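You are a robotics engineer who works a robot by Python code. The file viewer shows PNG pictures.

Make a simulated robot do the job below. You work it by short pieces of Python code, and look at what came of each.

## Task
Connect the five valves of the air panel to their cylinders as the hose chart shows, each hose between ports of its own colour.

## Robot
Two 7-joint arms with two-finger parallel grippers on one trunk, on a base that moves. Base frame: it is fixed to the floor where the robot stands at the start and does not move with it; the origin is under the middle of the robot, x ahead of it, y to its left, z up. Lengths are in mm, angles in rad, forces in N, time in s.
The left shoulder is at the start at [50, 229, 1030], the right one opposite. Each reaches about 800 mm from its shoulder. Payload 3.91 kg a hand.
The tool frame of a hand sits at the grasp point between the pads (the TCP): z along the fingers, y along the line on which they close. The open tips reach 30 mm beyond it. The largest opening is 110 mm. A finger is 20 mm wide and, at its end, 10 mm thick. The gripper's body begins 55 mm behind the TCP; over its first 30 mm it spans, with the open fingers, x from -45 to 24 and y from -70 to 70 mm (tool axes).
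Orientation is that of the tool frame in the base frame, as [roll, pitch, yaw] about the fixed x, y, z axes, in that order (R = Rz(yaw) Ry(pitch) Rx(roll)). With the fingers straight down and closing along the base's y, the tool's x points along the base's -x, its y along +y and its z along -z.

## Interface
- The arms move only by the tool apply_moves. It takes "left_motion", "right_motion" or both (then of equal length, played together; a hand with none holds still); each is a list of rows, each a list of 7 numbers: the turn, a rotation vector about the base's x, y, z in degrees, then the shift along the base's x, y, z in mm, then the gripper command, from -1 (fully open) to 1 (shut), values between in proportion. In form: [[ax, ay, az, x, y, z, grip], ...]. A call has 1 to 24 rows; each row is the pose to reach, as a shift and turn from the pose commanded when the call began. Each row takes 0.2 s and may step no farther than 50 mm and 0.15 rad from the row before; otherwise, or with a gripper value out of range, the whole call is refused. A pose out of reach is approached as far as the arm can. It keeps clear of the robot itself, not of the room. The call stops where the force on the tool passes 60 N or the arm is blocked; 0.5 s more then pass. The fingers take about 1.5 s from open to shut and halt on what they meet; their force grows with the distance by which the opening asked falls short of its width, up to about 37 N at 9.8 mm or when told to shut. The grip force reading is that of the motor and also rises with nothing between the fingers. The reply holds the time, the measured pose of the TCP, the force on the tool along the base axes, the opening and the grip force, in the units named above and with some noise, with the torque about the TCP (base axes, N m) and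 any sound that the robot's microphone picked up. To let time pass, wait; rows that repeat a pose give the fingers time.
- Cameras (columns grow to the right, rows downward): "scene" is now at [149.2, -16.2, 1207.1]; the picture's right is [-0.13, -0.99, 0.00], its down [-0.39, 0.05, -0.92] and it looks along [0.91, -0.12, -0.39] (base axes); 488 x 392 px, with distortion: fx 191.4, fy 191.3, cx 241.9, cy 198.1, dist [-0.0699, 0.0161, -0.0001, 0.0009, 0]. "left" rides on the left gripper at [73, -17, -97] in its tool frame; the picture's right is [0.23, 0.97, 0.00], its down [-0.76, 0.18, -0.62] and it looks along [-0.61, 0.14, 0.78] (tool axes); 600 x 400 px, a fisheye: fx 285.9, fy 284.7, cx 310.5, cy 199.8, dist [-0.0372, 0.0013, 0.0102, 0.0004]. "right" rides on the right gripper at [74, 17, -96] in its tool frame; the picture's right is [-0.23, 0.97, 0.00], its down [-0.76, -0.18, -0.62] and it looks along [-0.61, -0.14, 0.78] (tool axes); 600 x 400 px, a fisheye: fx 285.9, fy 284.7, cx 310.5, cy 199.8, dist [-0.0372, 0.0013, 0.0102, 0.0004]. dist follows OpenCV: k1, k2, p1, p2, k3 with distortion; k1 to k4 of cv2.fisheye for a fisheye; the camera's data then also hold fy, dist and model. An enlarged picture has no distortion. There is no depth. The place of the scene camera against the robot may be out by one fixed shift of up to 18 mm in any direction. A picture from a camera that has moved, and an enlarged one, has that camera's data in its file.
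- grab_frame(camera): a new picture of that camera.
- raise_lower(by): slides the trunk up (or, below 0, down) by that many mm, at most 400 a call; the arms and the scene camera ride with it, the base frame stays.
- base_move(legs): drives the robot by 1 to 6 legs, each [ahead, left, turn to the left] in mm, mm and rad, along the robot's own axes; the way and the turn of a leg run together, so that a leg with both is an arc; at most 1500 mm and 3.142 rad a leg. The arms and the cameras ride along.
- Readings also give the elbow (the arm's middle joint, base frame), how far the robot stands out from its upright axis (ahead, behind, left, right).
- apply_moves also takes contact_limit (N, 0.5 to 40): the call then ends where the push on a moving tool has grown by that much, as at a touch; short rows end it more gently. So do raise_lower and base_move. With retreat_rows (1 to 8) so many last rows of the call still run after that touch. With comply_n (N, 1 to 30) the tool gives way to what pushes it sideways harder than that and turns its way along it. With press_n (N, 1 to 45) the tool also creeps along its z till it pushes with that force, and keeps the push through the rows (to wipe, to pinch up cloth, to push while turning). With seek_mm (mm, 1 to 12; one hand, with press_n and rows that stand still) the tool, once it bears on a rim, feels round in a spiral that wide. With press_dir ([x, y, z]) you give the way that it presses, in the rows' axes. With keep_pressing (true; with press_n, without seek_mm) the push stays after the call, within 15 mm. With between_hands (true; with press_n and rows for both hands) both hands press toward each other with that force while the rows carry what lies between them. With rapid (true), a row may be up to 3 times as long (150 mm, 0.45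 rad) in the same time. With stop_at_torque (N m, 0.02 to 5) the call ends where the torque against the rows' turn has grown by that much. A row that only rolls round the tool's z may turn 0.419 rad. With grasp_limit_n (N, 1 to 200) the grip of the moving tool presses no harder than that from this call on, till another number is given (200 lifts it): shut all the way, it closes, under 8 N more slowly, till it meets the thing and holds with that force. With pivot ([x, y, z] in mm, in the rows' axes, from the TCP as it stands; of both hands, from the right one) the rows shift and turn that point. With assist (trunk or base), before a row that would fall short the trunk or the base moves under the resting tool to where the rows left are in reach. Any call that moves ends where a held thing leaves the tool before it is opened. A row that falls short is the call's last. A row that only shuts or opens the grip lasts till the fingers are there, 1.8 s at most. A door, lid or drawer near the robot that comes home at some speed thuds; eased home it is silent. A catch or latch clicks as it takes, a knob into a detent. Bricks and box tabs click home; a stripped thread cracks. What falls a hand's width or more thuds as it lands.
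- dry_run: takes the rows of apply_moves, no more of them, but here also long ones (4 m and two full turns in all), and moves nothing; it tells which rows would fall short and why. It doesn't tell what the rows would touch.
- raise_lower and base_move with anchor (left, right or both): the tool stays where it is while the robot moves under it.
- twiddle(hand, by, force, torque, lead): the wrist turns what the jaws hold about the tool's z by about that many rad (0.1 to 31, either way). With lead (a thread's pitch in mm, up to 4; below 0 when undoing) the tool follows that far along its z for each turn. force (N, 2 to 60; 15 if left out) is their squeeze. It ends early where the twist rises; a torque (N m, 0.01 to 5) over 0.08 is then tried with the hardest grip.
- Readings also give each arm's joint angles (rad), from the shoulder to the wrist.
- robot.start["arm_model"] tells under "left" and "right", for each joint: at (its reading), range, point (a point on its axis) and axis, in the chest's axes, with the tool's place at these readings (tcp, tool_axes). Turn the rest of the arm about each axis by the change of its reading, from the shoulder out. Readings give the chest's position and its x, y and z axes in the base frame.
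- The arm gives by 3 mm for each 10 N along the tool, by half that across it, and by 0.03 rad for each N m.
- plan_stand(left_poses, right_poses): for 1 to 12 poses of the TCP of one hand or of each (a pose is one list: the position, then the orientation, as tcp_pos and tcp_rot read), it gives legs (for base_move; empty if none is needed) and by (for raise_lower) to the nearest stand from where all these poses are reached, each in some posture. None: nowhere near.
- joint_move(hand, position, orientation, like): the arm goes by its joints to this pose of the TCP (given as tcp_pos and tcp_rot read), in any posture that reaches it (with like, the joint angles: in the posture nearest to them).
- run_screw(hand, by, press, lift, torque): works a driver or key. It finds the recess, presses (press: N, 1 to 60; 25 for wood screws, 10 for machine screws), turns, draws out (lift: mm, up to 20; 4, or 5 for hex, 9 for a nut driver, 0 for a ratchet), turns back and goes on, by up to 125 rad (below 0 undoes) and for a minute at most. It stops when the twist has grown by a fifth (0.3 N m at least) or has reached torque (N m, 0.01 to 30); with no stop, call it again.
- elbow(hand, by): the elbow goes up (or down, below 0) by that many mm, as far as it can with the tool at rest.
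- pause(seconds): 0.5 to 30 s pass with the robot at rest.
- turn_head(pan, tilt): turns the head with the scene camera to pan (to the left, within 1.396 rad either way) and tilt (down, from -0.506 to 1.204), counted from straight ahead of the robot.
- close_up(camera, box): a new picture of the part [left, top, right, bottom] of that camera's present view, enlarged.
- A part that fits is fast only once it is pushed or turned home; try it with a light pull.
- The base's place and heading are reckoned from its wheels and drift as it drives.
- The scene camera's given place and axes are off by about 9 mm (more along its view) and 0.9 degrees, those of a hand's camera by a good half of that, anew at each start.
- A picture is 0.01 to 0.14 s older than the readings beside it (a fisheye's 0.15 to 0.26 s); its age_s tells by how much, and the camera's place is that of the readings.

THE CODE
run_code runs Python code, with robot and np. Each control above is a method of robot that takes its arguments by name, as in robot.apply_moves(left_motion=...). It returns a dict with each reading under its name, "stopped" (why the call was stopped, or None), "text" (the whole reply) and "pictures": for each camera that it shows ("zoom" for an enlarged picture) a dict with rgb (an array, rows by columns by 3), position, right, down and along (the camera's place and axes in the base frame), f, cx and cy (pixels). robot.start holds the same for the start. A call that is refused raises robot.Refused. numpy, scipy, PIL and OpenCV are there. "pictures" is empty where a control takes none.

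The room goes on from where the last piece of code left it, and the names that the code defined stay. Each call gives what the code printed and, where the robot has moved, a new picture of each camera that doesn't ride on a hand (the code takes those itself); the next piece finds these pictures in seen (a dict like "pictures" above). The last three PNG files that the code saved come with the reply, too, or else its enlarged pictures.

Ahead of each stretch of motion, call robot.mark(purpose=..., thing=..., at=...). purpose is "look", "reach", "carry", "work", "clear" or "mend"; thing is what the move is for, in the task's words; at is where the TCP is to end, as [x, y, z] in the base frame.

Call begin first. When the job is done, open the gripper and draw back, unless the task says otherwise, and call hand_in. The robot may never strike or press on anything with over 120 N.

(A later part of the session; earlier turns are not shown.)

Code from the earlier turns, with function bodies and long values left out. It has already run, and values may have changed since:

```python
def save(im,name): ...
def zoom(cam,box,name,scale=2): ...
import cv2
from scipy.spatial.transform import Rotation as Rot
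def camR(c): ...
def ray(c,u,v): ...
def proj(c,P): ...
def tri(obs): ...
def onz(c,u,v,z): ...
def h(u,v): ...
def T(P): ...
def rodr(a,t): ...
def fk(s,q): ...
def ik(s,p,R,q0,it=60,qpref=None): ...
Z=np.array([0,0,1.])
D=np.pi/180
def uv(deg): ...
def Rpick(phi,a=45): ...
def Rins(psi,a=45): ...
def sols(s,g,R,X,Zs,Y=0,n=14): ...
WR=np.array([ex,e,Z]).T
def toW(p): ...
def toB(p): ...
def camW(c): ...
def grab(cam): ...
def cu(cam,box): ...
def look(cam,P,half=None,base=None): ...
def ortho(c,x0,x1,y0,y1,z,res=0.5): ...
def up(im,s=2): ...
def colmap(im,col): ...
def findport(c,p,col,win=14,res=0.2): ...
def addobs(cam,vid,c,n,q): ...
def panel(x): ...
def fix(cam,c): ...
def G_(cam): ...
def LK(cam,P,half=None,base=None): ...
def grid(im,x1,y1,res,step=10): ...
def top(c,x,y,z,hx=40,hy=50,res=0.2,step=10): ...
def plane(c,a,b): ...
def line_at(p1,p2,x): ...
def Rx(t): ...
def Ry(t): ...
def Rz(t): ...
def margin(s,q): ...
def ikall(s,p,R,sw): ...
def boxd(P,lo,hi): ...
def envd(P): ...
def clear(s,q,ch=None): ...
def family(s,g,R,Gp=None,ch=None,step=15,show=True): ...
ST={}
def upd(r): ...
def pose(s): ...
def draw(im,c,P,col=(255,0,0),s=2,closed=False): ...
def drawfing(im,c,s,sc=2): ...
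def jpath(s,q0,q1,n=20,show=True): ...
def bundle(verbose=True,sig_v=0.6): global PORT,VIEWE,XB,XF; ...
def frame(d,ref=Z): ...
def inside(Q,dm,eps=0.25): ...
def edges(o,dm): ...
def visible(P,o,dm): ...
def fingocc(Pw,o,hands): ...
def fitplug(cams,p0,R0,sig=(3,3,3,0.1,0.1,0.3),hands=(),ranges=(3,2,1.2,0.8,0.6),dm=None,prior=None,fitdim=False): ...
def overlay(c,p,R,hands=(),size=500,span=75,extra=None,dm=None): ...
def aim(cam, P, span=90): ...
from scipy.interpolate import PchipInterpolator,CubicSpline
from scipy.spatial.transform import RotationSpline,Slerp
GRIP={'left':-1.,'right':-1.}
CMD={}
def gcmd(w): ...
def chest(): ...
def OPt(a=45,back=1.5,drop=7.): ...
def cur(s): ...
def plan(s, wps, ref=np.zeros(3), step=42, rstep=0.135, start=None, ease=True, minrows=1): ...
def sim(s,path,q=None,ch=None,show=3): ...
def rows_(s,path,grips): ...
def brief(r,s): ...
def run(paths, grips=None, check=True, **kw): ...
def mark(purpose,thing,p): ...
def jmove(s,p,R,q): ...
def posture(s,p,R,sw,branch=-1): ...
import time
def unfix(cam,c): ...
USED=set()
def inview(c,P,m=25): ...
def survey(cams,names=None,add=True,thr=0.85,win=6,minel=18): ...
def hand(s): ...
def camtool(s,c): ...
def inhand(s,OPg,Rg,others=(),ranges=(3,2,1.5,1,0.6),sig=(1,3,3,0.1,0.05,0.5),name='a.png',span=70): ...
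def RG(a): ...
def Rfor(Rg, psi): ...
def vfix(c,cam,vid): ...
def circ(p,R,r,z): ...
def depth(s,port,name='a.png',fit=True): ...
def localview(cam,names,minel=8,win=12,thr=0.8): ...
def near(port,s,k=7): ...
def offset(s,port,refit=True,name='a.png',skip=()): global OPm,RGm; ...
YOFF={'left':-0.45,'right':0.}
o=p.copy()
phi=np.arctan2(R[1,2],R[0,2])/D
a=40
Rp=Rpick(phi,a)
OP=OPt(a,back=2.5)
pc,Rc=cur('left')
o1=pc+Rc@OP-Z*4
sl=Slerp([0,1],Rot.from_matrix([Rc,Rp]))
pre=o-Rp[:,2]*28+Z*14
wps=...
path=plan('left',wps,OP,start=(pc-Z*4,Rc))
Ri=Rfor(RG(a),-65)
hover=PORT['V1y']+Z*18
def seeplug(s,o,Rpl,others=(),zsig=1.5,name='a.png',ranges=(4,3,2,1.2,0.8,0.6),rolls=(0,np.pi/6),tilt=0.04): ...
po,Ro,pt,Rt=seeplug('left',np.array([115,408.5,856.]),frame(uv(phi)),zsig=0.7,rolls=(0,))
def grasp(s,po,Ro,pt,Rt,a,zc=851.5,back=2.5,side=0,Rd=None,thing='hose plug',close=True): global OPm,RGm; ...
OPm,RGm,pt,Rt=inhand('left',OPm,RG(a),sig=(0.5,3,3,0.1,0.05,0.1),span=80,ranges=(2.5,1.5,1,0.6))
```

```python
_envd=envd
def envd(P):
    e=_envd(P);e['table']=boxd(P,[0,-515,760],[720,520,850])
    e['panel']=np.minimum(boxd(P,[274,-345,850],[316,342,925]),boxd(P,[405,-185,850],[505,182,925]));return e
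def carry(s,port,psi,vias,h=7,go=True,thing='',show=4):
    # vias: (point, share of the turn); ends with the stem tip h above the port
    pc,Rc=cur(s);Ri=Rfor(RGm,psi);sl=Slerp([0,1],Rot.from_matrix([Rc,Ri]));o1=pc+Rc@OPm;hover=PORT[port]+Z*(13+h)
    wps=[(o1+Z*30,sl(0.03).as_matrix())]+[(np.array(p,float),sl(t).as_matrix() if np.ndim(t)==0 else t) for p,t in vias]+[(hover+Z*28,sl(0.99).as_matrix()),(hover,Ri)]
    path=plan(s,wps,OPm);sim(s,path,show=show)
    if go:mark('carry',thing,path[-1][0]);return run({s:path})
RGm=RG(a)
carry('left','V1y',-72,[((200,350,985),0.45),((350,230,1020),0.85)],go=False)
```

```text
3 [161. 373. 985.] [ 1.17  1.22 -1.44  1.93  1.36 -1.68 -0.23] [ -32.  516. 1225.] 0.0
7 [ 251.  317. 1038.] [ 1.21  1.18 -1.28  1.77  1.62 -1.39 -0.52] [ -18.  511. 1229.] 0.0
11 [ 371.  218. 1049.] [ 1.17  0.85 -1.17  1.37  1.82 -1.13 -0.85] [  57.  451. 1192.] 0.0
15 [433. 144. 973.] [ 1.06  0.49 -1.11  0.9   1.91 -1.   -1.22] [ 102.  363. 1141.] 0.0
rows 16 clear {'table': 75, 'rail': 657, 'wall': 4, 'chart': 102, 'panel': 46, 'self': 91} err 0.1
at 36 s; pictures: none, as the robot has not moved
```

```python
carry('left','V1y',-72,[((215,320,965),0.22),((350,215,1010),0.7)],go=False,show=2)
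carry('left','V1y',-72,[((190,325,935),0.15),((290,250,1000),0.45),((390,170,1005),0.82)],go=False,show=2)
```

```text
1 [144. 379. 940.] [ 1.11  1.07 -1.55  1.81  1.25 -1.83 -0.07] [   2.  493. 1198.] 0.0
3 [197. 333. 979.] [ 1.2   0.96 -1.47  1.75  1.33 -1.85 -0.1 ] [  34.  474. 1203.] 0.0
5 [ 248.  292. 1008.] [ 1.25  0.88 -1.38  1.66  1.4  -1.78 -0.18] [  56.  457. 1208.] 0.0
7 [ 288.  265. 1030.] [ 1.26  0.87 -1.29  1.6   1.46 -1.63 -0.31] [  58.  455. 1210.] 0.0
9 [ 328.  239. 1044.] [ 1.23  0.84 -1.2   1.51  1.54 -1.46 -0.47] [  63.  449. 1203.] 0.0
11 [ 375.  199. 1041.] [ 1.17  0.73 -1.13  1.34  1.61 -1.27 -0.67] [  79.  425. 1185.] 0.0
13 [ 427.  149. 1016.] [ 1.1   0.54 -1.05  1.05  1.71 -1.12 -0.96] [ 103.  375. 1156.] 0.1
15 [433. 144. 973.] [ 1.01  0.47 -0.98  0.9   1.8  -1.05 -1.2 ] [  99.  357. 1130.] 0.0
rows 16 clear {'table': 74, 'rail': 655, 'wall': 28, 'chart': 102, 'panel': 46, 'self': 88} err 0.1
1 [147. 372. 933.] [ 1.1   1.03 -1.56  1.79  1.24 -1.83 -0.05] [  10.  487. 1193.] 0.0
3 [198. 315. 959.] [ 1.17  0.88 -1.49  1.7   1.31 -1.86 -0.05] [  49.  458. 1190.] 0.0
5 [ 249.  277. 1004.] [ 1.24  0.84 -1.38  1.65  1.39 -1.78 -0.15] [  63.  449. 1204.] 0.0
7 [ 297.  246. 1035.] [ 1.27  0.8  -1.28  1.57  1.45 -1.65 -0.28] [  73.  441. 1209.] 0.0
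9 [ 336.  219. 1039.] [ 1.23  0.77 -1.2   1.47  1.5  -1.46 -0.44] [  76.  434. 1198.] 0.0
11 [ 374.  193. 1039.] [ 1.16  0.72 -1.12  1.35  1.59 -1.28 -0.64] [  81.  422. 1182.] 0.0
13 [ 424.  151. 1020.] [ 1.1   0.55 -1.03  1.07  1.7  -1.13 -0.95] [ 100.  378. 1155.] 0.1
15 [433. 144. 973.] [ 1.01  0.47 -0.97  0.9   1.79 -1.06 -1.2 ] [  98.  356. 1129.] 0.0
rows 16 clear {'table': 74, 'rail': 657, 'wall': 34, 'chart': 102, 'panel': 46, 'self': 87} err 0.1
at 36 s; pictures: none, as the robot has not moved
```

```python
r=carry('left','V1y',-72,[((195,325,940),0.16),((295,250,1003),0.48),((390,170,1005),0.84)],thing='yellow hose plug to V1 yellow port',show=0)
save(up(aim('scene',(380,180,960),350)['rgb']),'b.png')
d=offset('left','V1y')
```

```text
rows 16 clear {'table': 74, 'rail': 657, 'wall': 33, 'chart': 102, 'panel': 46, 'self': 87} err 0.1
left t 39.3 tcp [433.1 141.9 971.9] F [-0.5  0.8  0.4] w 16.8 gf 37.3 q [ 1.    0.47 -0.98  0.91  1.79 -1.04 -1.2 ] el [  96.  355. 1130.] ch [-198.9    1.4 1273.5] stop None
  >> left joints allow a turn about the tool's z of: [1.745, -4.363]
   err [ 0.2 -1.8 -1. ] [ 0.2  -0.31  0.11]
left 6 mean off [-3.44  7.34  0.  ]
  view ['V1y', 'V1b', 'V2b', 'V2y', 'V3b', 'GLb'] [1.62 1.81 4.19] [ 0.32  0.15 -0.09] res 0.7
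  in hand [ 7.4  -0.18 35.51] [ 0.79 -0.01  0.61] cost 0.049
  tip - port [ 0.99 -0.03  9.91] dir [-0.02  0.04 -1.  ]
at 39 s; pictures: scene, b.png, ports.png, a.png
```

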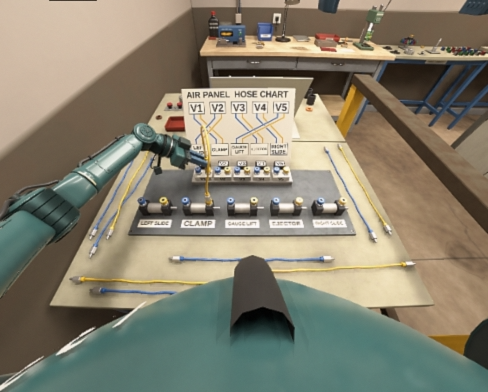

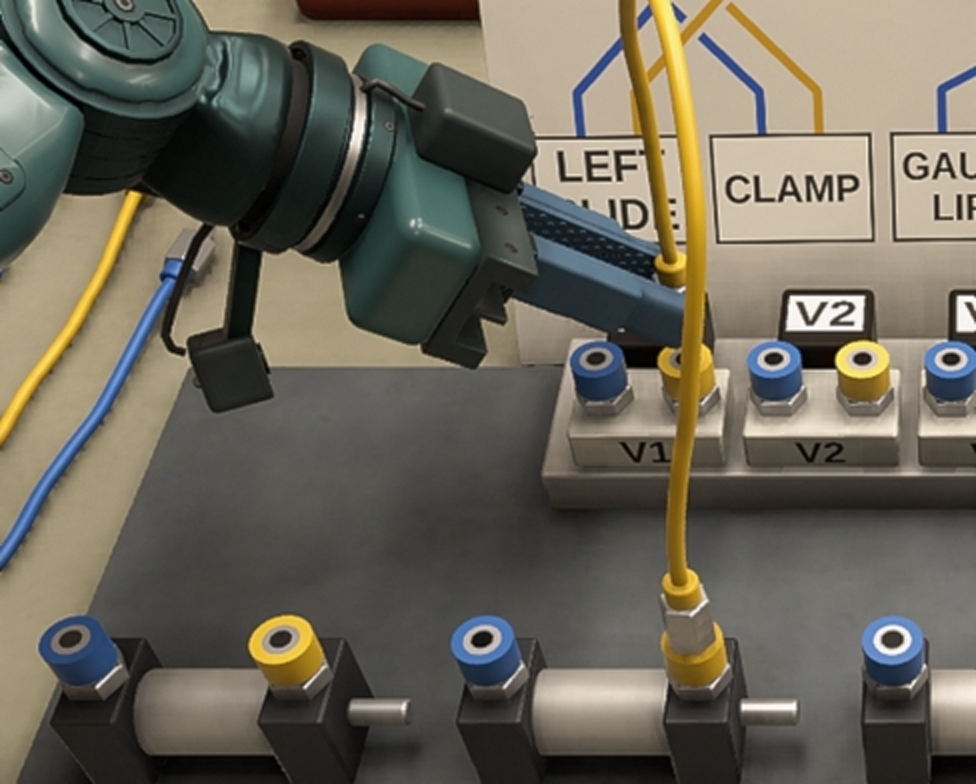

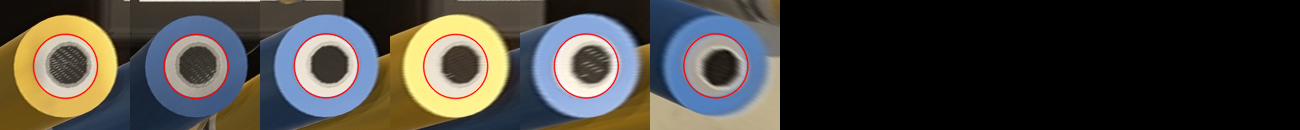

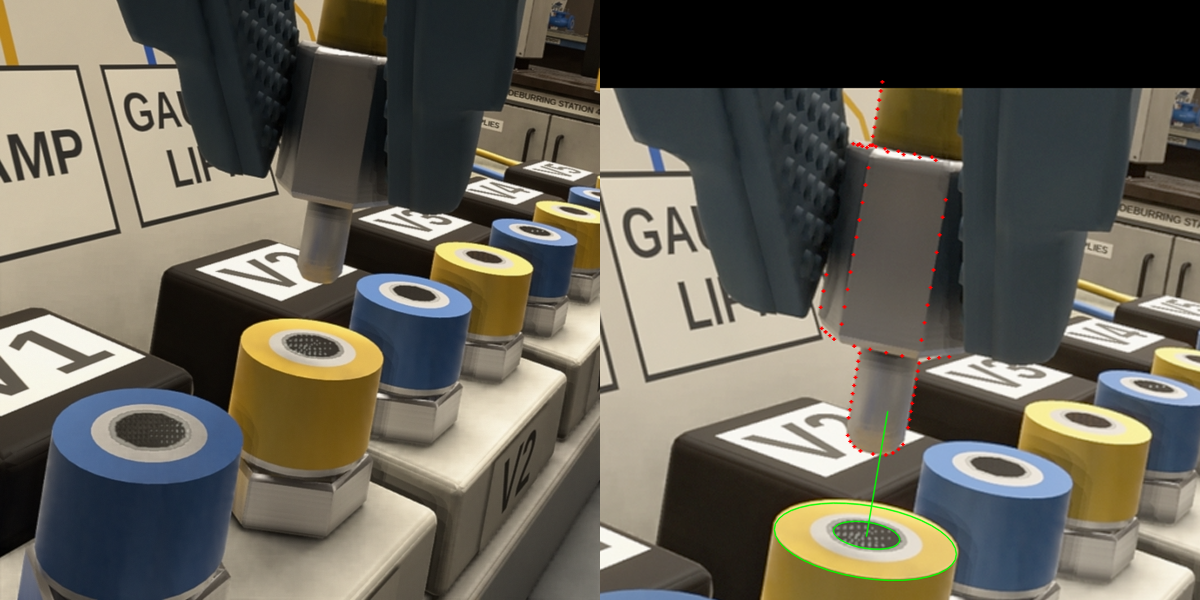

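```python
def enter(s,port,d,thing,lift=0):
    pc,Rc=cur(s);dxy=np.array([-d[0],-d[1],0]);gap=d[2];mark('work',thing,pc+dxy-Z*(gap+13))
    zs=[z for z in np.linspace(0,gap-1,max(2,int(np.ceil((gap-1)/4))+1))[1:]] if gap>2.5 else [-lift]
    zs+=[gap+1,gap+3,gap+5,gap+7]
    z0=pose(s)[0][2];r=run({s:[(pc+dxy-Z*z,Rc) for z in zs]},contact_limit=7)
    f=(np.array(r[s+'_wrist_force'])@WR);went=z0-pose(s)[0][2];print('entered',round(went-gap,1),'F',f.round(1))
    return r,went-gap,f
def home(s,dep,f,over=13):
    pc,Rc=cur(s);tot=(13-dep)+over-max(f[2],0)*0.5;n=int(np.ceil(tot/3.5))
    r=run({s:[(pc-Z*z,Rc) for z in np.linspace(0,tot,n+1)[1:]]},contact_limit=32,check=False)
    return r
def tug(s,r):
    f=(np.array(r[s+'_wrist_force'])@WR)[2];pc,Rc=cur(s);lag=pose(s)[0][2]-pc[2] if CMD.get(s) else f*0.5
    r=run({s:[(pc+Z*z,Rc) for z in [lag*0.7,lag+7,lag+7]]},check=False);CMD[s]=(pc+Z*(lag+7),Rc);return r
def home(s,dep,f,over=13):
    pc,Rc=cur(s);tot=(13-dep)+over-max(f[2],0)*0.5;n=int(np.ceil(tot/3.5))
    r=run({s:[(pc-Z*z,Rc) for z in np.linspace(0,tot,n+1)[1:]]},contact_limit=32,check=False)
    if not r['stopped']:CMD[s]=(pc-Z*tot,Rc)
    return r
def shot(s,port,name='a.png'):
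    c=aim(s,PORT[port]+Z*8,70);save(c['rgb'][::-1,::-1].copy(),name)
def insert(s,port,d,thing,lift=0):
    r,dep,f=enter(s,port,d,thing,lift)
    if dep<3.5:print('ON RIM');return offset(s,port,skip=(port,))
    r=home(s,dep,f)
    if 'snap' in r['text'] or 'click' in r['text']:r=tug(s,r);USED.add(port);print('SEATED',port)
    else:print('NO SNAP')
    shot(s,port)
d=insert('left','V1y',d,'yellow hose plug into V1 yellow port')
```

```text
left t 41.5 tcp [431.4 143.9 959.4] F [-2.3  0.4  1. ] w 16.8 gf 37.4 q [ 0.99  0.46 -0.97  0.87  1.8  -1.05 -1.25] el [  98.  350. 1124.] ch [-199.4    1.4 1273.4] stop stopped in row 7 (left hand): the force on the tool changed by as much as was asked; the commanded pose now lies on the row's line, as far along as the tool got
  >> left joints allow a turn about the tool's z of: [1.745, -4.363]
  >> stopped in row 7 (left hand): the force on the tool changed by as much as was asked; the commanded pose now lies on the row's line, as far along as the tool got
   err [-0.4  0.1  3.4] [-0.04  0.05 -0.21]
entered 2.6 F [-2.3  0.4  1. ]
ON RIM
left 3 mean off [-0.66 -4.47  0.  ]
  view ['V1b', 'V3b', 'GLb'] [ 0.8   1.31 -0.58] [0.02 0.05 0.1 ] res 0.4
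  in hand [ 7.88 -0.3  35.16] [ 0.81 -0.02  0.59] cost 0.049
  tip - port [-0.87  1.43 -7.23] dir [-0.04  0.06 -1.  ]
at 41 s; pictures: scene, ports.png, a.png
```

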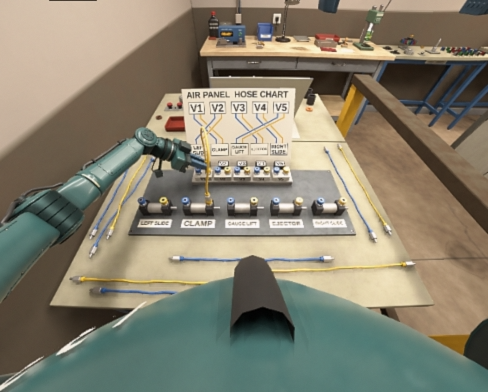

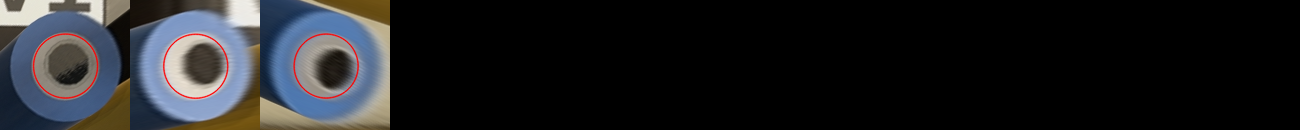

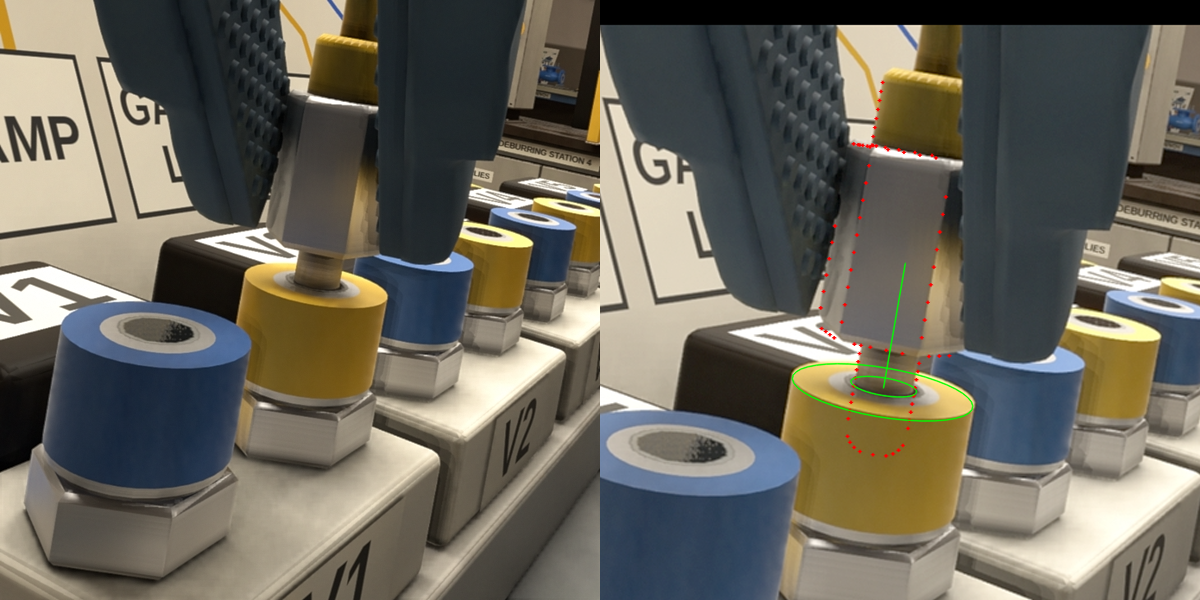

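```python
for i in range(3):
    c=robot.grab_frame(camera='left')['pictures']['left'];print(c['age_s'],c['position']);time.sleep(0.6)
e=localview('left',['V1b','V3b','GLb'])
mark('work','yellow hose plug into V1 yellow port',pose('left')[0]-Z*6)
r=home('left',7.0,[0,0,1.])
if 'snap' in r['text']:r=tug('left',r);USED.add('V1y')
shot('left','V1y')
```

```text
0.241 [1014.4  -43.5  966. ]
0.241 [1014.4  -43.5  966. ]
0.241 [1014.4  -43.5  966. ]
left 3 mean off [-0.66 -4.47  0.  ]
  view ['V1b', 'V3b', 'GLb'] [ 0.8   1.31 -0.58] [0.02 0.05 0.1 ] res 0.4
left t 43.0 tcp [431.3 143.2 952.8] F [-4.8  1.1 18.2] w 16.8 gf 36.9 q [ 0.98  0.44 -0.95  0.82  1.81 -1.05 -1.29] el [  98.  344. 1124.] ch [-201.2    0.5 1273. ] stop None
  >> left joints allow a turn about the tool's z of: [1.571, -4.363]
  >> heard: snap
   err [-0.1 -0.8 11.9] [-0.67 -0.53 -0.1 ]
left t 43.6 tcp [432.5 142.8 953.2] F [-1.9 -1.7 -9.3] w 16.8 gf 36.9 q [ 0.98  0.45 -0.96  0.86  1.78 -1.05 -1.24] el [  96.  349. 1121.] ch [-196.5    2.5 1273.4] stop None
  >> left joints allow a turn about the tool's z of: [1.745, -4.363]
   err [ 1.1 -1.1 -6.6] [0.85 0.35 0.03]
at 44 s; pictures: scene, ports.png, a.png
```

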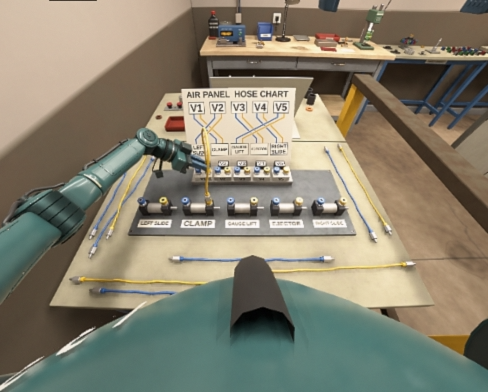

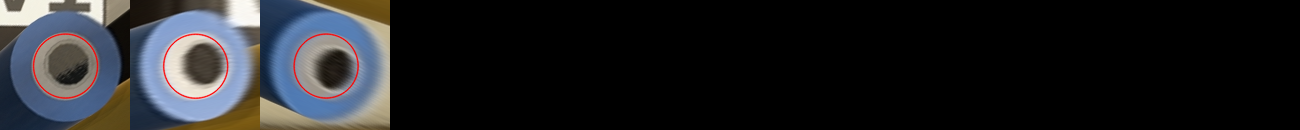

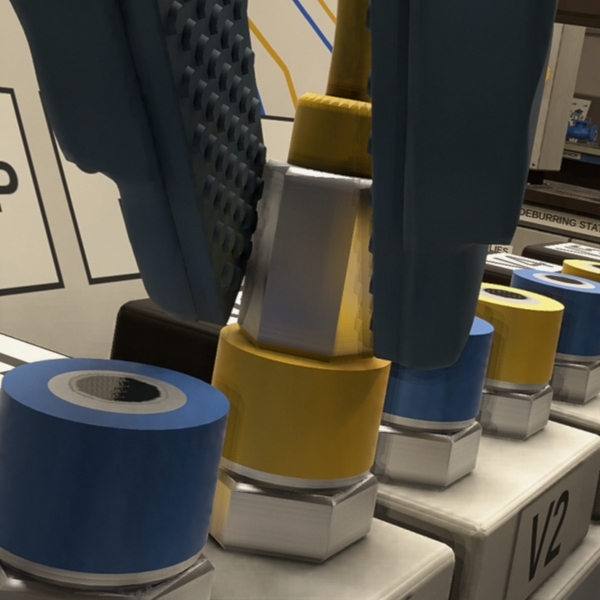

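```python
def plan(s,wps,ref=np.zeros(3),step=44,rstep=0.14,start=None,ease=True,minrows=1,soft=True):
    p0,R0=start or cur(s);P=np.array([p0+R0@ref]+[w[0] for w in wps],float);Rs=Rot.from_matrix([R0]+[w[1] for w in wps])
    L=np.maximum(np.linalg.norm(np.diff(P,axis=0),axis=1)/step,(Rs[1:]*Rs[:-1].inv()).magnitude()/rstep)+1e-3;t=np.r_[0,np.cumsum(L)]
    fp=PchipInterpolator(t,P);fr=Slerp(t,Rs);tt=np.linspace(0,t[-1],600);RR=fr(tt);PP=fp(tt)-RR.apply(ref)
    c=np.r_[0,np.cumsum(np.maximum(np.linalg.norm(np.diff(PP,axis=0),axis=1)/step,(RR[1:]*RR[:-1].inv()).magnitude()/rstep)+1e-9)]
    tail=[0.55,0.16,0.02] if soft else [0.5]
    n=max(minrows-len(tail)-1,int(np.ceil(c[-1]-0.6-sum(tail))),0);w=np.r_[0.6,np.ones(n),tail]
    ti=np.interp(np.cumsum(w)/w.sum()*c[-1],c,tt);Rr=fr(np.clip(ti,0,t[-1]))
    return [(p,R) for p,R in zip(fp(ti)-Rr.apply(ref),Rr.as_matrix())]
Rr=aim('right',(31,-60,857),120);save(top(Rr,31,-55,857,hx=50,hy=60),'a.png')
CH=chest()
a=40;OP=OPt(a,2.5)
for nm,g,ph in(('R',np.array([31,-62,857.]),-90),('L',np.array([37,408,857.]),90)):
    Rp=Rpick(ph,a);print(nm)
    for sw,q,c_,k,el in family('left',g,Rp,OP,step=20,show=False):
        if q[5]<0 and sw>=0 and q[1]<1.6:print('  ',sw,q,k,int(c_),el.round())
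```

```text
R
   0 [-0.23  0.18 -0.65  2.11  0.54 -1.37  2.26] self -31 [-200.  274.  970.]
   20 [-0.01  0.39 -0.9   2.11  0.63 -1.2   2.53] self -2 [-137.  335.  981.]
   40 [ 0.28  0.54 -1.21  2.11  0.67 -1.01  2.8 ] self 11 [ -63.  375. 1011.]
   80 [ 0.98  0.53 -1.95  2.11  0.53 -0.65 -2.8 ] self 11 [  78.  373. 1113.]
   100 [ 1.26  0.38 -2.26  2.11  0.26 -0.53 -2.28] self 11 [ 129.  332. 1172.]
   120 [ 1.48  0.16 -2.5   2.11 -0.12 -0.5  -1.65] self 11 [ 158.  270. 1229.]
L
   0 [-0.43 -0.06  0.12  2.21 -0.69 -1.64 -1.8 ] self -4 [-258.  216.  984.]
   20 [-0.44  0.25 -0.04  2.21 -0.5  -1.82 -1.54] table 47 [-258.  307.  993.]
   40 [-0.4   0.55 -0.23  2.21 -0.26 -1.94 -1.23] table 47 [-232.  391. 1021.]
   60 [-0.26  0.84 -0.49  2.21  0.02 -1.98 -0.89] table 47 [-184.  457. 1063.]
   80 [ 0.09  1.08 -0.94  2.21  0.29 -1.93 -0.56] wall 25 [-120.  497. 1114.]
   100 [ 0.78  1.15 -1.73  2.21  0.53 -1.8  -0.25] wall 15 [ -47.  507. 1169.]
   120 [ 1.35  1.   -2.41  2.21  0.71 -1.61  0.  ] wall 37 [  25.  485. 1220.]
at 44 s; pictures: a.png
```

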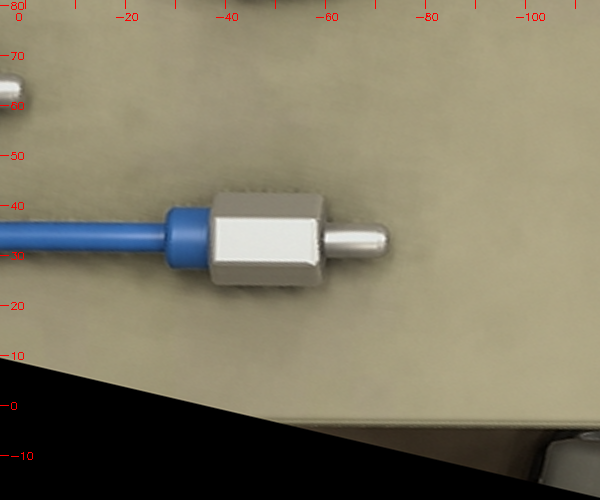

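```python
def dry(s,path):
    k=int(np.ceil(len(path)/24));sub=path[::-1][::k][::-1]
    d=robot.dry_run(**{s+'_motion':rows_(s,sub,[GRIP[s]]*len(sub))});print('DRY',d['text'])
def turn(R0,R1,via=None):
    sl=Slerp([0,1],Rot.from_matrix([R0,R1])) if via is None else Slerp([0,0.5,1],Rot.from_matrix([R0,via,R1]))
    return lambda t:sl(t).as_matrix()
o=np.array([33,-60,857.5]);Rp=Rpick(-90,a)
pc,Rc=cur('left');pr=pc-Z*6.5;o1=pr+Rc@OP;T_=turn(Rc,Rp,Rins(0,65))
pre=o-Rp[:,2]*28+Z*14
wps=[(o1-Rc[:,2]*50,Rc),(np.array([330,215,1020.]),T_(0.2)),(np.array([200,130,1010.]),T_(0.5)),(np.array([80,0,960.]),T_(0.85)),(pre,Rp)]
path=plan('left',wps,OP,start=(pr,Rc));q=sim('left',path,show=2);dry('left',path+[(o-Rp@OP,Rp)])
```

```text
1 [412. 189. 996.] [ 0.96  0.64 -0.95  1.12  1.78 -1.06 -1.08] [  72.  404. 1136.] 0.1
3 [ 358.  222. 1039.] [ 0.95  0.94 -1.    1.59  1.61 -0.95 -0.5 ] [  20.  471. 1167.] 0.1
5 [ 305.  225. 1053.] [ 0.95  1.1  -1.05  1.93  1.31 -0.95  0.1 ] [ -12.  499. 1190.] 0.0
7 [ 256.  195. 1052.] [ 0.96  1.06 -1.1   2.18  1.   -1.18  0.68] [  -4.  493. 1186.] 0.1
9 [ 213.  152. 1049.] [ 0.99  0.85 -1.16  2.3   0.82 -1.56  1.15] [  39.  453. 1161.] 0.1
11 [ 181.  120. 1044.] [ 0.98  0.67 -1.17  2.31  0.83 -1.81  1.48] [  69.  409. 1137.] 0.0
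13 [ 157.   95. 1037.] [ 0.9   0.58 -1.11  2.3   0.91 -1.85  1.74] [  70.  388. 1115.] 0.0
15 [ 135.   71. 1027.] [ 0.81  0.53 -1.05  2.28  0.95 -1.84  1.97] [  61.  372. 1090.] 0.0
17 [ 114.   48. 1014.] [ 0.7   0.49 -1.01  2.28  0.95 -1.79  2.18] [  43.  362. 1065.] 0.0
19 [ 92.  28. 996.] [ 0.56  0.47 -0.97  2.29  0.92 -1.69  2.37] [  14.  358. 1039.] 0.0
21 [ 67.  10. 971.] [ 0.38  0.48 -0.95  2.3   0.84 -1.55  2.52] [ -30.  360. 1016.] 0.0
23 [ 42.  -7. 931.] [ 0.17  0.5  -0.94  2.26  0.73 -1.32  2.62] [-88. 365. 999.] 0.0
25 [ 33. -12. 916.] [ 0.09  0.5  -0.93  2.23  0.7  -1.23  2.65] [-109.  366.  996.] 0.0
26 [ 33. -13. 915.] [ 0.09  0.5  -0.93  2.23  0.7  -1.23  2.65] [-110.  366.  996.] 0.0
rows 27 clear {'table': 83, 'rail': 482, 'wall': 21, 'chart': 106, 'panel': 50, 'self': 13} err 0.2
DRY every row is in reach
at 44 s; pictures: scene
```

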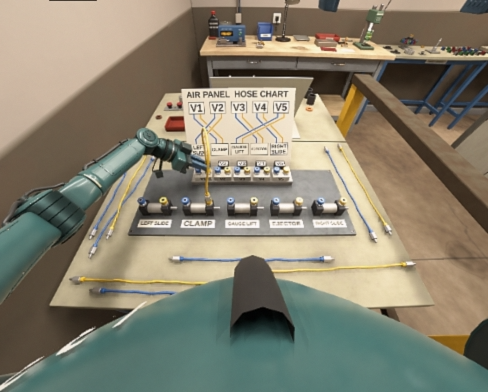

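```python
def letgo(s,thing,back=50,w=30,lagz=6.5,up_=0):
    pc,Rc=cur(s);pr=pc-Z*lagz;pe=pr-Rc[:,2]*back+Z*up_;mark('clear',thing,pe)
    return run({s:[(pr,Rc),(pr,Rc),(pr,Rc),(pr+(pe-pr)*0.35,Rc),(pe,Rc)]},{s:gcmd(w)},check=False)
def reach(s,o,Rp,vias,OP,thing,via=None,go=True,show=4,start=None,w=30):
    pc,Rc=start or cur(s);T_=turn(Rc,Rp,via)
    wps=[(np.array(p,float),T_(t) if np.ndim(t)==0 else t) for p,t in vias]+[(o-Rp[:,2]*28+Z*14,Rp)]
    path=plan(s,wps,OP,start=(pc,Rc),rstep=0.147);sim(s,path,show=show)
    if go:
        dry(s,path+[(o-Rp@OP,Rp)]);mark('reach',thing,path[-1][0]);return run({s:path},{s:gcmd(w)})
r=letgo('left','yellow hose plug in V1 yellow port')
reach('left',o,Rp,[((335,195,1015),0.22),((200,115,1010),0.52),((80,0,960),0.85)],OP,'',via=Rins(0,70),go=False,show=2)
save(up(aim('scene',(360,130,1000),400)['rgb']),'a.png');save(up(aim('right',(360,130,1000),400)['rgb']),'b.png')
```

```text
left t 45.2 tcp [420.  179.3 984.8] F [ 1.   0.  -0.5] w 29.9 gf 0.1 q [ 0.97  0.58 -0.93  1.01  1.79 -1.09 -1.18] el [  80.  385. 1130.] ch [-198.7    1.2 1273.5] stop None
  >> left joints allow a turn about the tool's z of: [1.745, -4.538]
   err [ 0.3 -1.1 -0.6] [ 0.6  -0.01  0.57]
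1 [ 384.  200. 1019.] [ 0.95  0.79 -0.98  1.39  1.66 -1.   -0.72] [  46.  438. 1149.] 0.1
3 [ 339.  208. 1046.] [ 0.99  0.96 -1.05  1.73  1.42 -0.98 -0.12] [  18.  474. 1176.] 0.1
5 [ 292.  196. 1049.] [ 1.01  1.   -1.1   1.98  1.16 -1.12  0.43] [  11.  481. 1184.] 0.1
7 [ 244.  160. 1049.] [ 1.03  0.89 -1.14  2.16  0.99 -1.41  0.93] [  35.  460. 1174.] 0.1
9 [ 202.  122. 1047.] [ 1.06  0.69 -1.19  2.21  0.95 -1.72  1.36] [  74.  413. 1157.] 0.0
11 [ 172.   97. 1043.] [ 1.    0.6  -1.15  2.22  1.02 -1.8   1.66] [  80.  391. 1138.] 0.0
13 [ 146.   73. 1033.] [ 0.91  0.56 -1.1   2.23  1.06 -1.79  1.92] [  72.  379. 1114.] 0.0
15 [ 121.   51. 1018.] [ 0.8   0.53 -1.06  2.24  1.06 -1.73  2.15] [  55.  373. 1087.] 0.0
17 [ 96.  30. 999.] [ 0.65  0.53 -1.03  2.27  1.01 -1.63  2.37] [  28.  371. 1060.] 0.0
19 [ 69.  11. 973.] [ 0.48  0.53 -1.02  2.29  0.91 -1.48  2.55] [ -13.  373. 1034.] 0.0
21 [ 43.  -6. 932.] [ 0.26  0.55 -1.02  2.26  0.77 -1.26  2.68] [ -69.  378. 1012.] 0.0
23 [ 33. -12. 916.] [ 0.18  0.55 -1.01  2.23  0.73 -1.17  2.71] [ -91.  378. 1007.] 0.1
24 [ 33. -13. 915.] [ 0.17  0.55 -1.01  2.23  0.72 -1.17  2.71] [ -91.  378. 1006.] 0.0
rows 25 clear {'table': 83, 'rail': 483, 'wall': 40, 'chart': 141, 'panel': 63, 'self': 15} err 0.1
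at 45 s; pictures: scene, a.png, b.png
```

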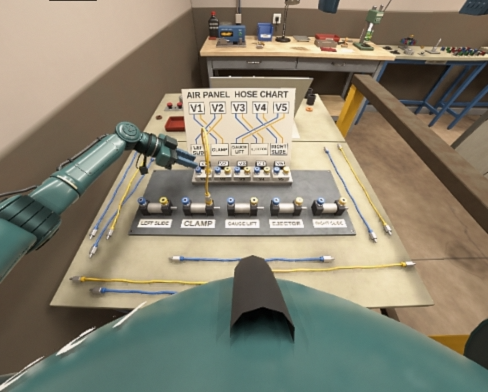

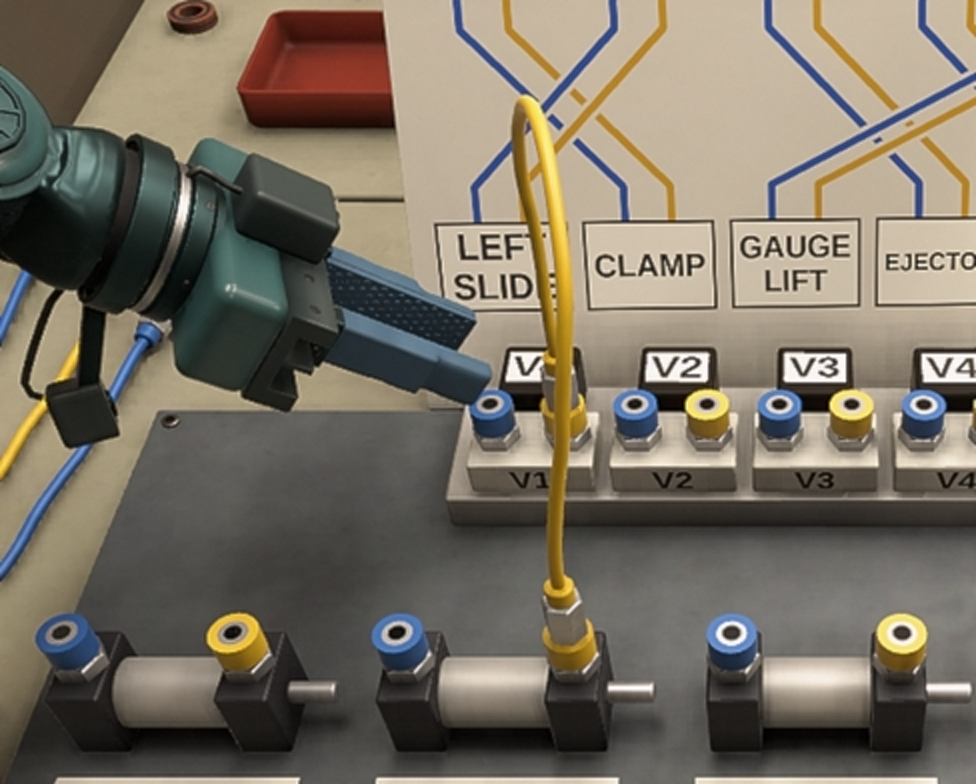

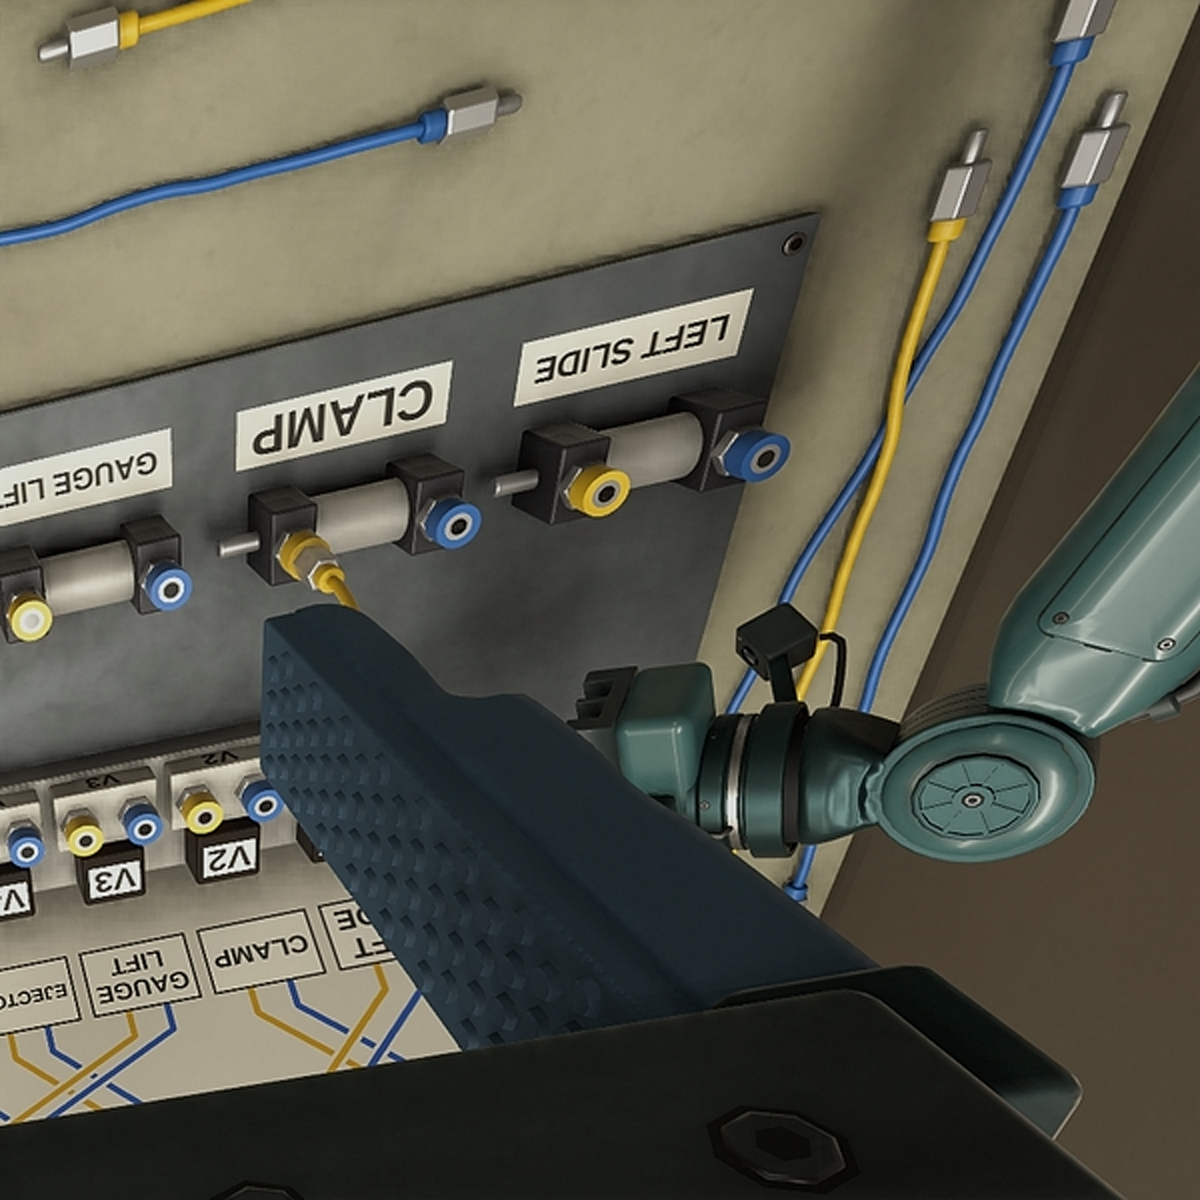

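```python
r=reach('left',o,Rp,[((335,200,1015),0.22),((200,120,1010),0.52),((80,0,960),0.85)],OP,'blue hose plug for CLAMP',via=Rins(-5,82),show=0)
po,Ro,pt,Rt=seeplug('left',o,frame(uv(-90)),zsig=2,rolls=(0,))
```

```text
rows 25 clear {'table': 83, 'rail': 484, 'wall': 49, 'chart': 140, 'panel': 65, 'self': 15} err 0.1
DRY every row is in reach
left t 48.1 tcp [ 180.3  101.  1043.4] F [-0.4  1.  -0.3] w 29.9 gf 0.0 q [ 1.11  0.63 -1.2   2.08  1.27 -1.73  1.51] el [  91.  401. 1162.] ch [-198.6    0.7 1273.7] stop None
  >> left joints allow a turn about the tool's z of: [4.538, -1.571]
   err [ 0.2 -1.1  1.1] [ 0.33  0.34 -0.19]
left t 51.2 tcp [ 34.6 -13.2 914.7] F [-0.  -0.5  0.2] w 29.9 gf 0.0 q [ 0.24  0.58 -1.08  2.23  0.74 -1.12  2.76] el [ -75.  384. 1015.] ch [-197.9    1.  1272.7] stop None
  >> left joints allow a turn about the tool's z of: [6.283, -0.698]
   err [ 1.6 -0.7 -0.7] [-0.45  0.2  -0.33]
  roll 0 cost 0.0994 [96] [ 32.46 -59.94 854.96] phi -87.8 dz 0.015
at 51 s; pictures: scene, a.png
```

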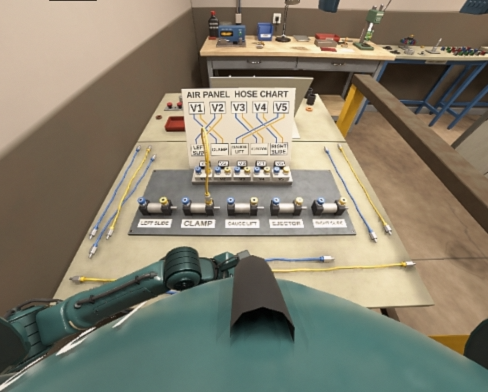

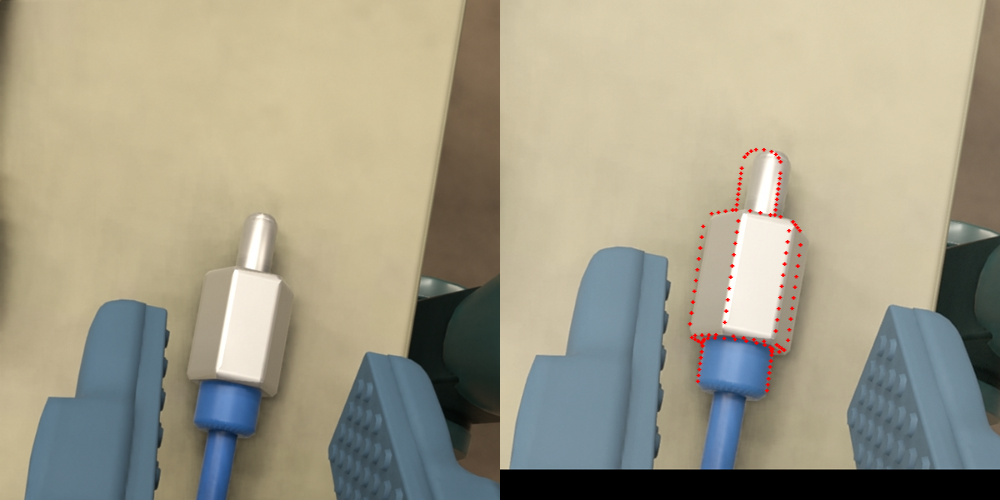

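```python
def seeplug(s,o,Rpl,zsig=1.5,name='a.png',rolls=(0,np.pi/6),tilt=0.04,wide=4,others=()):
    c=aim(s,o,90);pt,Rt=camtool(s,c);H=[(pt,Rt,ST[s+'_gripper_width'])];cams=[c]+[aim(k,o,80) for k in others]
    pr=lambda p,R:np.array([(p[2]-o[2])/zsig,(R[2,2]-Rpl[2,2])/tilt])
    p1,R1,inf=fitplug(cams,o,Rpl,hands=H,sig=(4,4,4,0.1,0.1,0.25),ranges=(wide,3,2),prior=pr);res=[]
    for roll in rolls:
        for dx in(-1.6,0,1.6):
            for Rb in (Rpl,frame(R1[:,2])):
                p,R,inf=fitplug(cams,p1+Rpl[:,0]*dx,Rb@Rz(roll),hands=H,sig=(4,4,4,0.1,0.1,0.2),ranges=(1.2,0.9,0.7,0.6),prior=pr);res.append((inf['cost']/sum(inf['n'])**0.5,p,R,inf))
    _,p,R,inf=min(res,key=lambda t:t[0]);print('  cost',round(inf['cost'],4),inf['n'],p,'phi',round(np.arctan2(R[1,2],R[0,2])/D,1),'dz',round(R[2,2],3),'roll',round(np.arcsin(R[2,0])/D))
    save(np.hstack([cv2.resize(c['rgb'],(500,500))]+[overlay(k,p,R,H,size=500,span=90) for k in cams]),name)
    return p,R,pt,Rt
po,Ro,pt,Rt=seeplug('left',o,frame(uv(-90)),zsig=2)
```

```text
cost 0.047 [115] [ 31.28 -59.55 855.71] phi -90.6 dz 0.013 roll -2
at 51 s; pictures: a.png
```

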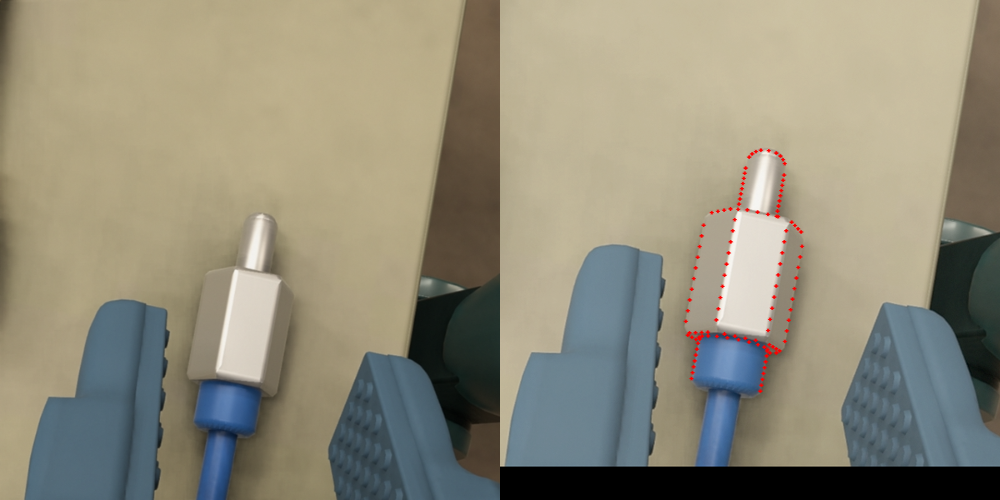

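```python
r=grasp('left',po,Ro,pt,Rt,a,zc=849.5,thing='blue hose plug for CLAMP')
def held(s):
    global OPm,RGm
    p,R=pose(s);c=aim(s,p+R@OPm,80);pt,Rt=camtool(s,c);H=[(pt,Rt,ST[s+'_gripper_width'])];res=[];R0=RGm.copy()
    pr=lambda p,R:np.array([(((p-pt)@Rt)[1]-YOFF[s])/0.5,(Rt.T@R)[1,2]/0.02,(R[:,2]@(Rt@R0[:,1]))/0.02])
    for roll in(0,np.pi/6):
        for dz in(-1.5,1.5):
            p,R,inf=fitplug([c],pt+Rt@(OPm+R0[:,2]*dz),Rt@R0@Rz(roll),hands=H,sig=(1,3,3,0.06,0.06,0.12),ranges=(2,1.3,0.9,0.6),prior=pr);res.append((inf['cost']/sum(inf['n'])**0.5,p,R,inf))
    _,p,R,inf=min(res,key=lambda t:t[0]);OPm=(p-pt)@Rt;RGm=Rt.T@R
    print('  held',OPm,RGm[:,2],'cost',round(inf['cost'],3),'axis over corner',round((OPm-[-10,0,30])@R0[:,1],1))
    save(np.hstack([cv2.resize(c['rgb'],(500,500)),overlay(c,p,R,H,size=500)]),'a.png')
YOFF['left']=-0.3
held('left')
carry('left','CLb',-15,[((110,20,965),0.4),((220,140,1000),0.85)],go=False)
```

```text
shift [ -2.19 -16.46 -34.78] turn [ 0.48 -0.22 -0.32]
left t 52.6 tcp [ 31.  -28.9 879.9] F [-0.2  0.1 -0.3] w 29.9 gf 0.0 q [ 0.2   0.52 -1.11  2.11  0.68 -1.06  2.72] el [ -82.  367. 1000.] ch [-198.     0.9 1272.8] stop None
  >> left joints allow a turn about the tool's z of: [6.283, -0.524]
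   err [ 0.2  0.2 -0.7] [-0.53  0.46  0.07]
left t 53.5 tcp [ 31.2 -28.8 879.8] F [-0.  -0.5  0.1] w 16.7 gf 36.2 q [ 0.21  0.53 -1.11  2.11  0.69 -1.06  2.71] el [ -81.  369. 1003.] ch [-197.9    1.  1272.8] stop None
  >> left joints allow a turn about the tool's z of: [6.283, -0.524]
   err [ 0.4  0.2 -0.8] [-0.3   0.46 -0.45]
  held [ 8.81 -0.07 36.66] [0.77 0.   0.64] cost 0.051 axis over corner 7.0
3 [ 57.  -9. 965.] [ 0.5   0.48 -1.16  2.32  0.69 -1.49  2.63] [  -6.  357. 1027.] 0.0
7 [ 117.   48. 1004.] [ 0.77  0.59 -1.19  2.37  0.75 -1.62  2.26] [  43.  386. 1084.] 0.0
11 [ 162.  105. 1029.] [ 0.92  0.78 -1.28  2.43  0.63 -1.56  1.82] [  42.  434. 1135.] 0.0
15 [ 249.  173. 1023.] [ 0.98  1.02 -1.37  2.28  0.42 -1.14  1.3 ] [   3.  484. 1176.] 0.0
19 [274. 186. 975.] [ 0.89  1.01 -1.43  2.13  0.21 -0.93  1.24] [  -5.  482. 1161.] 0.0
rows 20 clear {'table': 77, 'rail': 455, 'wall': 35, 'chart': 307, 'panel': 81, 'self': 11} err 0.1
at 54 s; pictures: scene, a.png
```

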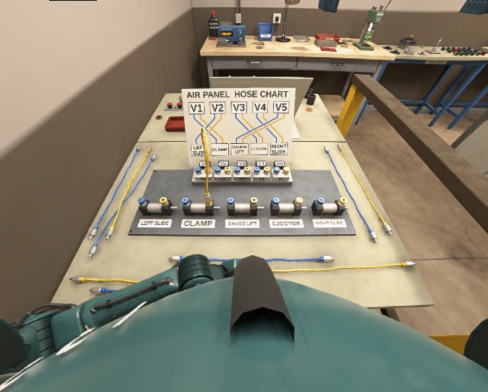

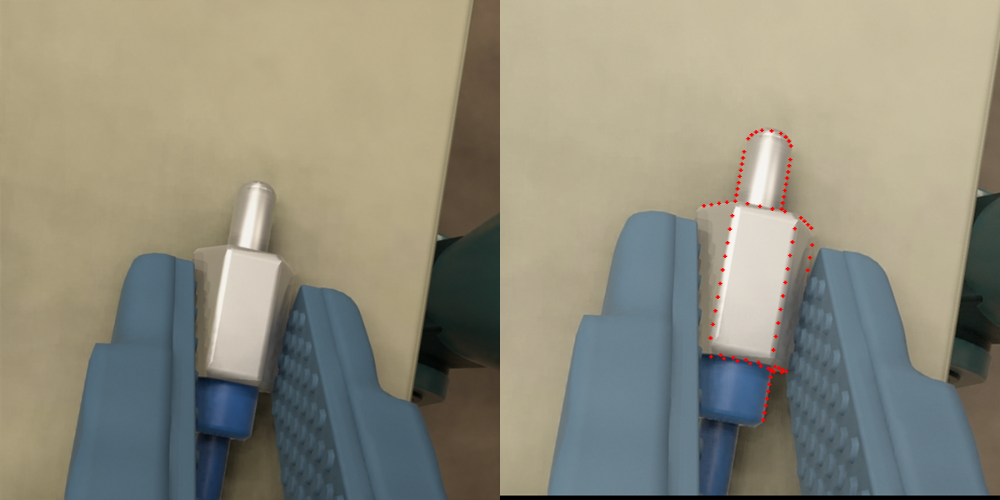

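```python
def carry(s,port,psi,vias,h=6,go=True,thing='',show=4,via=None,h2=26):
    pc,Rc=cur(s);Ri=Rfor(RGm,psi);T_=turn(Rc,Ri,via);o1=pc+Rc@OPm;hover=PORT[port]+Z*(13+h)
    wps=[(o1+Z*28,T_(0.03))]+[(np.array(p,float),T_(t) if np.ndim(t)==0 else t) for p,t in vias]+[(hover+Z*h2,T_(0.99)),(hover,Ri)]
    path=plan(s,wps,OPm,rstep=0.147);sim(s,path,show=show)
    if go:mark('carry',thing,path[-1][0]);return run({s:path})
RGm=RG(a)
r=carry('left','CLb',-15,[((125,-25,960),0.38),((228,125,995),0.85)],thing='blue hose plug to CLAMP blue port',show=0)
save(up(aim('scene',(200,250,900),500)['rgb']),'b.png')
d=offset('left','CLb')
```

```text
rows 19 clear {'table': 77, 'rail': 444, 'wall': 35, 'chart': 306, 'panel': 80, 'self': 11} err 0.1
left t 57.6 tcp [274.7 185.6 970.5] F [ 0.7 -0.4 -0.6] w 16.8 gf 36.9 q [ 0.93  1.01 -1.48  2.12  0.2  -0.93  1.26] el [   2.  479. 1167.] ch [-197.9    1.  1273.2] stop None
  >> left joints allow a turn about the tool's z of: [5.061, -3.142]
   err [ 0.6 -0.2 -3.4] [0.28 0.26 0.34]
left 5 mean off [-1.28 -0.14  0.  ]
  view ['CLb', 'LSy', 'GLb', 'LSb', 'V2b'] [ 0.22 -0.04  0.85] [-0.03  0.15  0.12] res 0.4
  in hand [ 9.16 -0.36 36.03] [ 0.77 -0.    0.64] cost 0.045
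  tip - port [0.13 0.36 4.82] dir [-0.    0.01 -1.  ]
at 58 s; pictures: scene, b.png, ports.png, a.png
```

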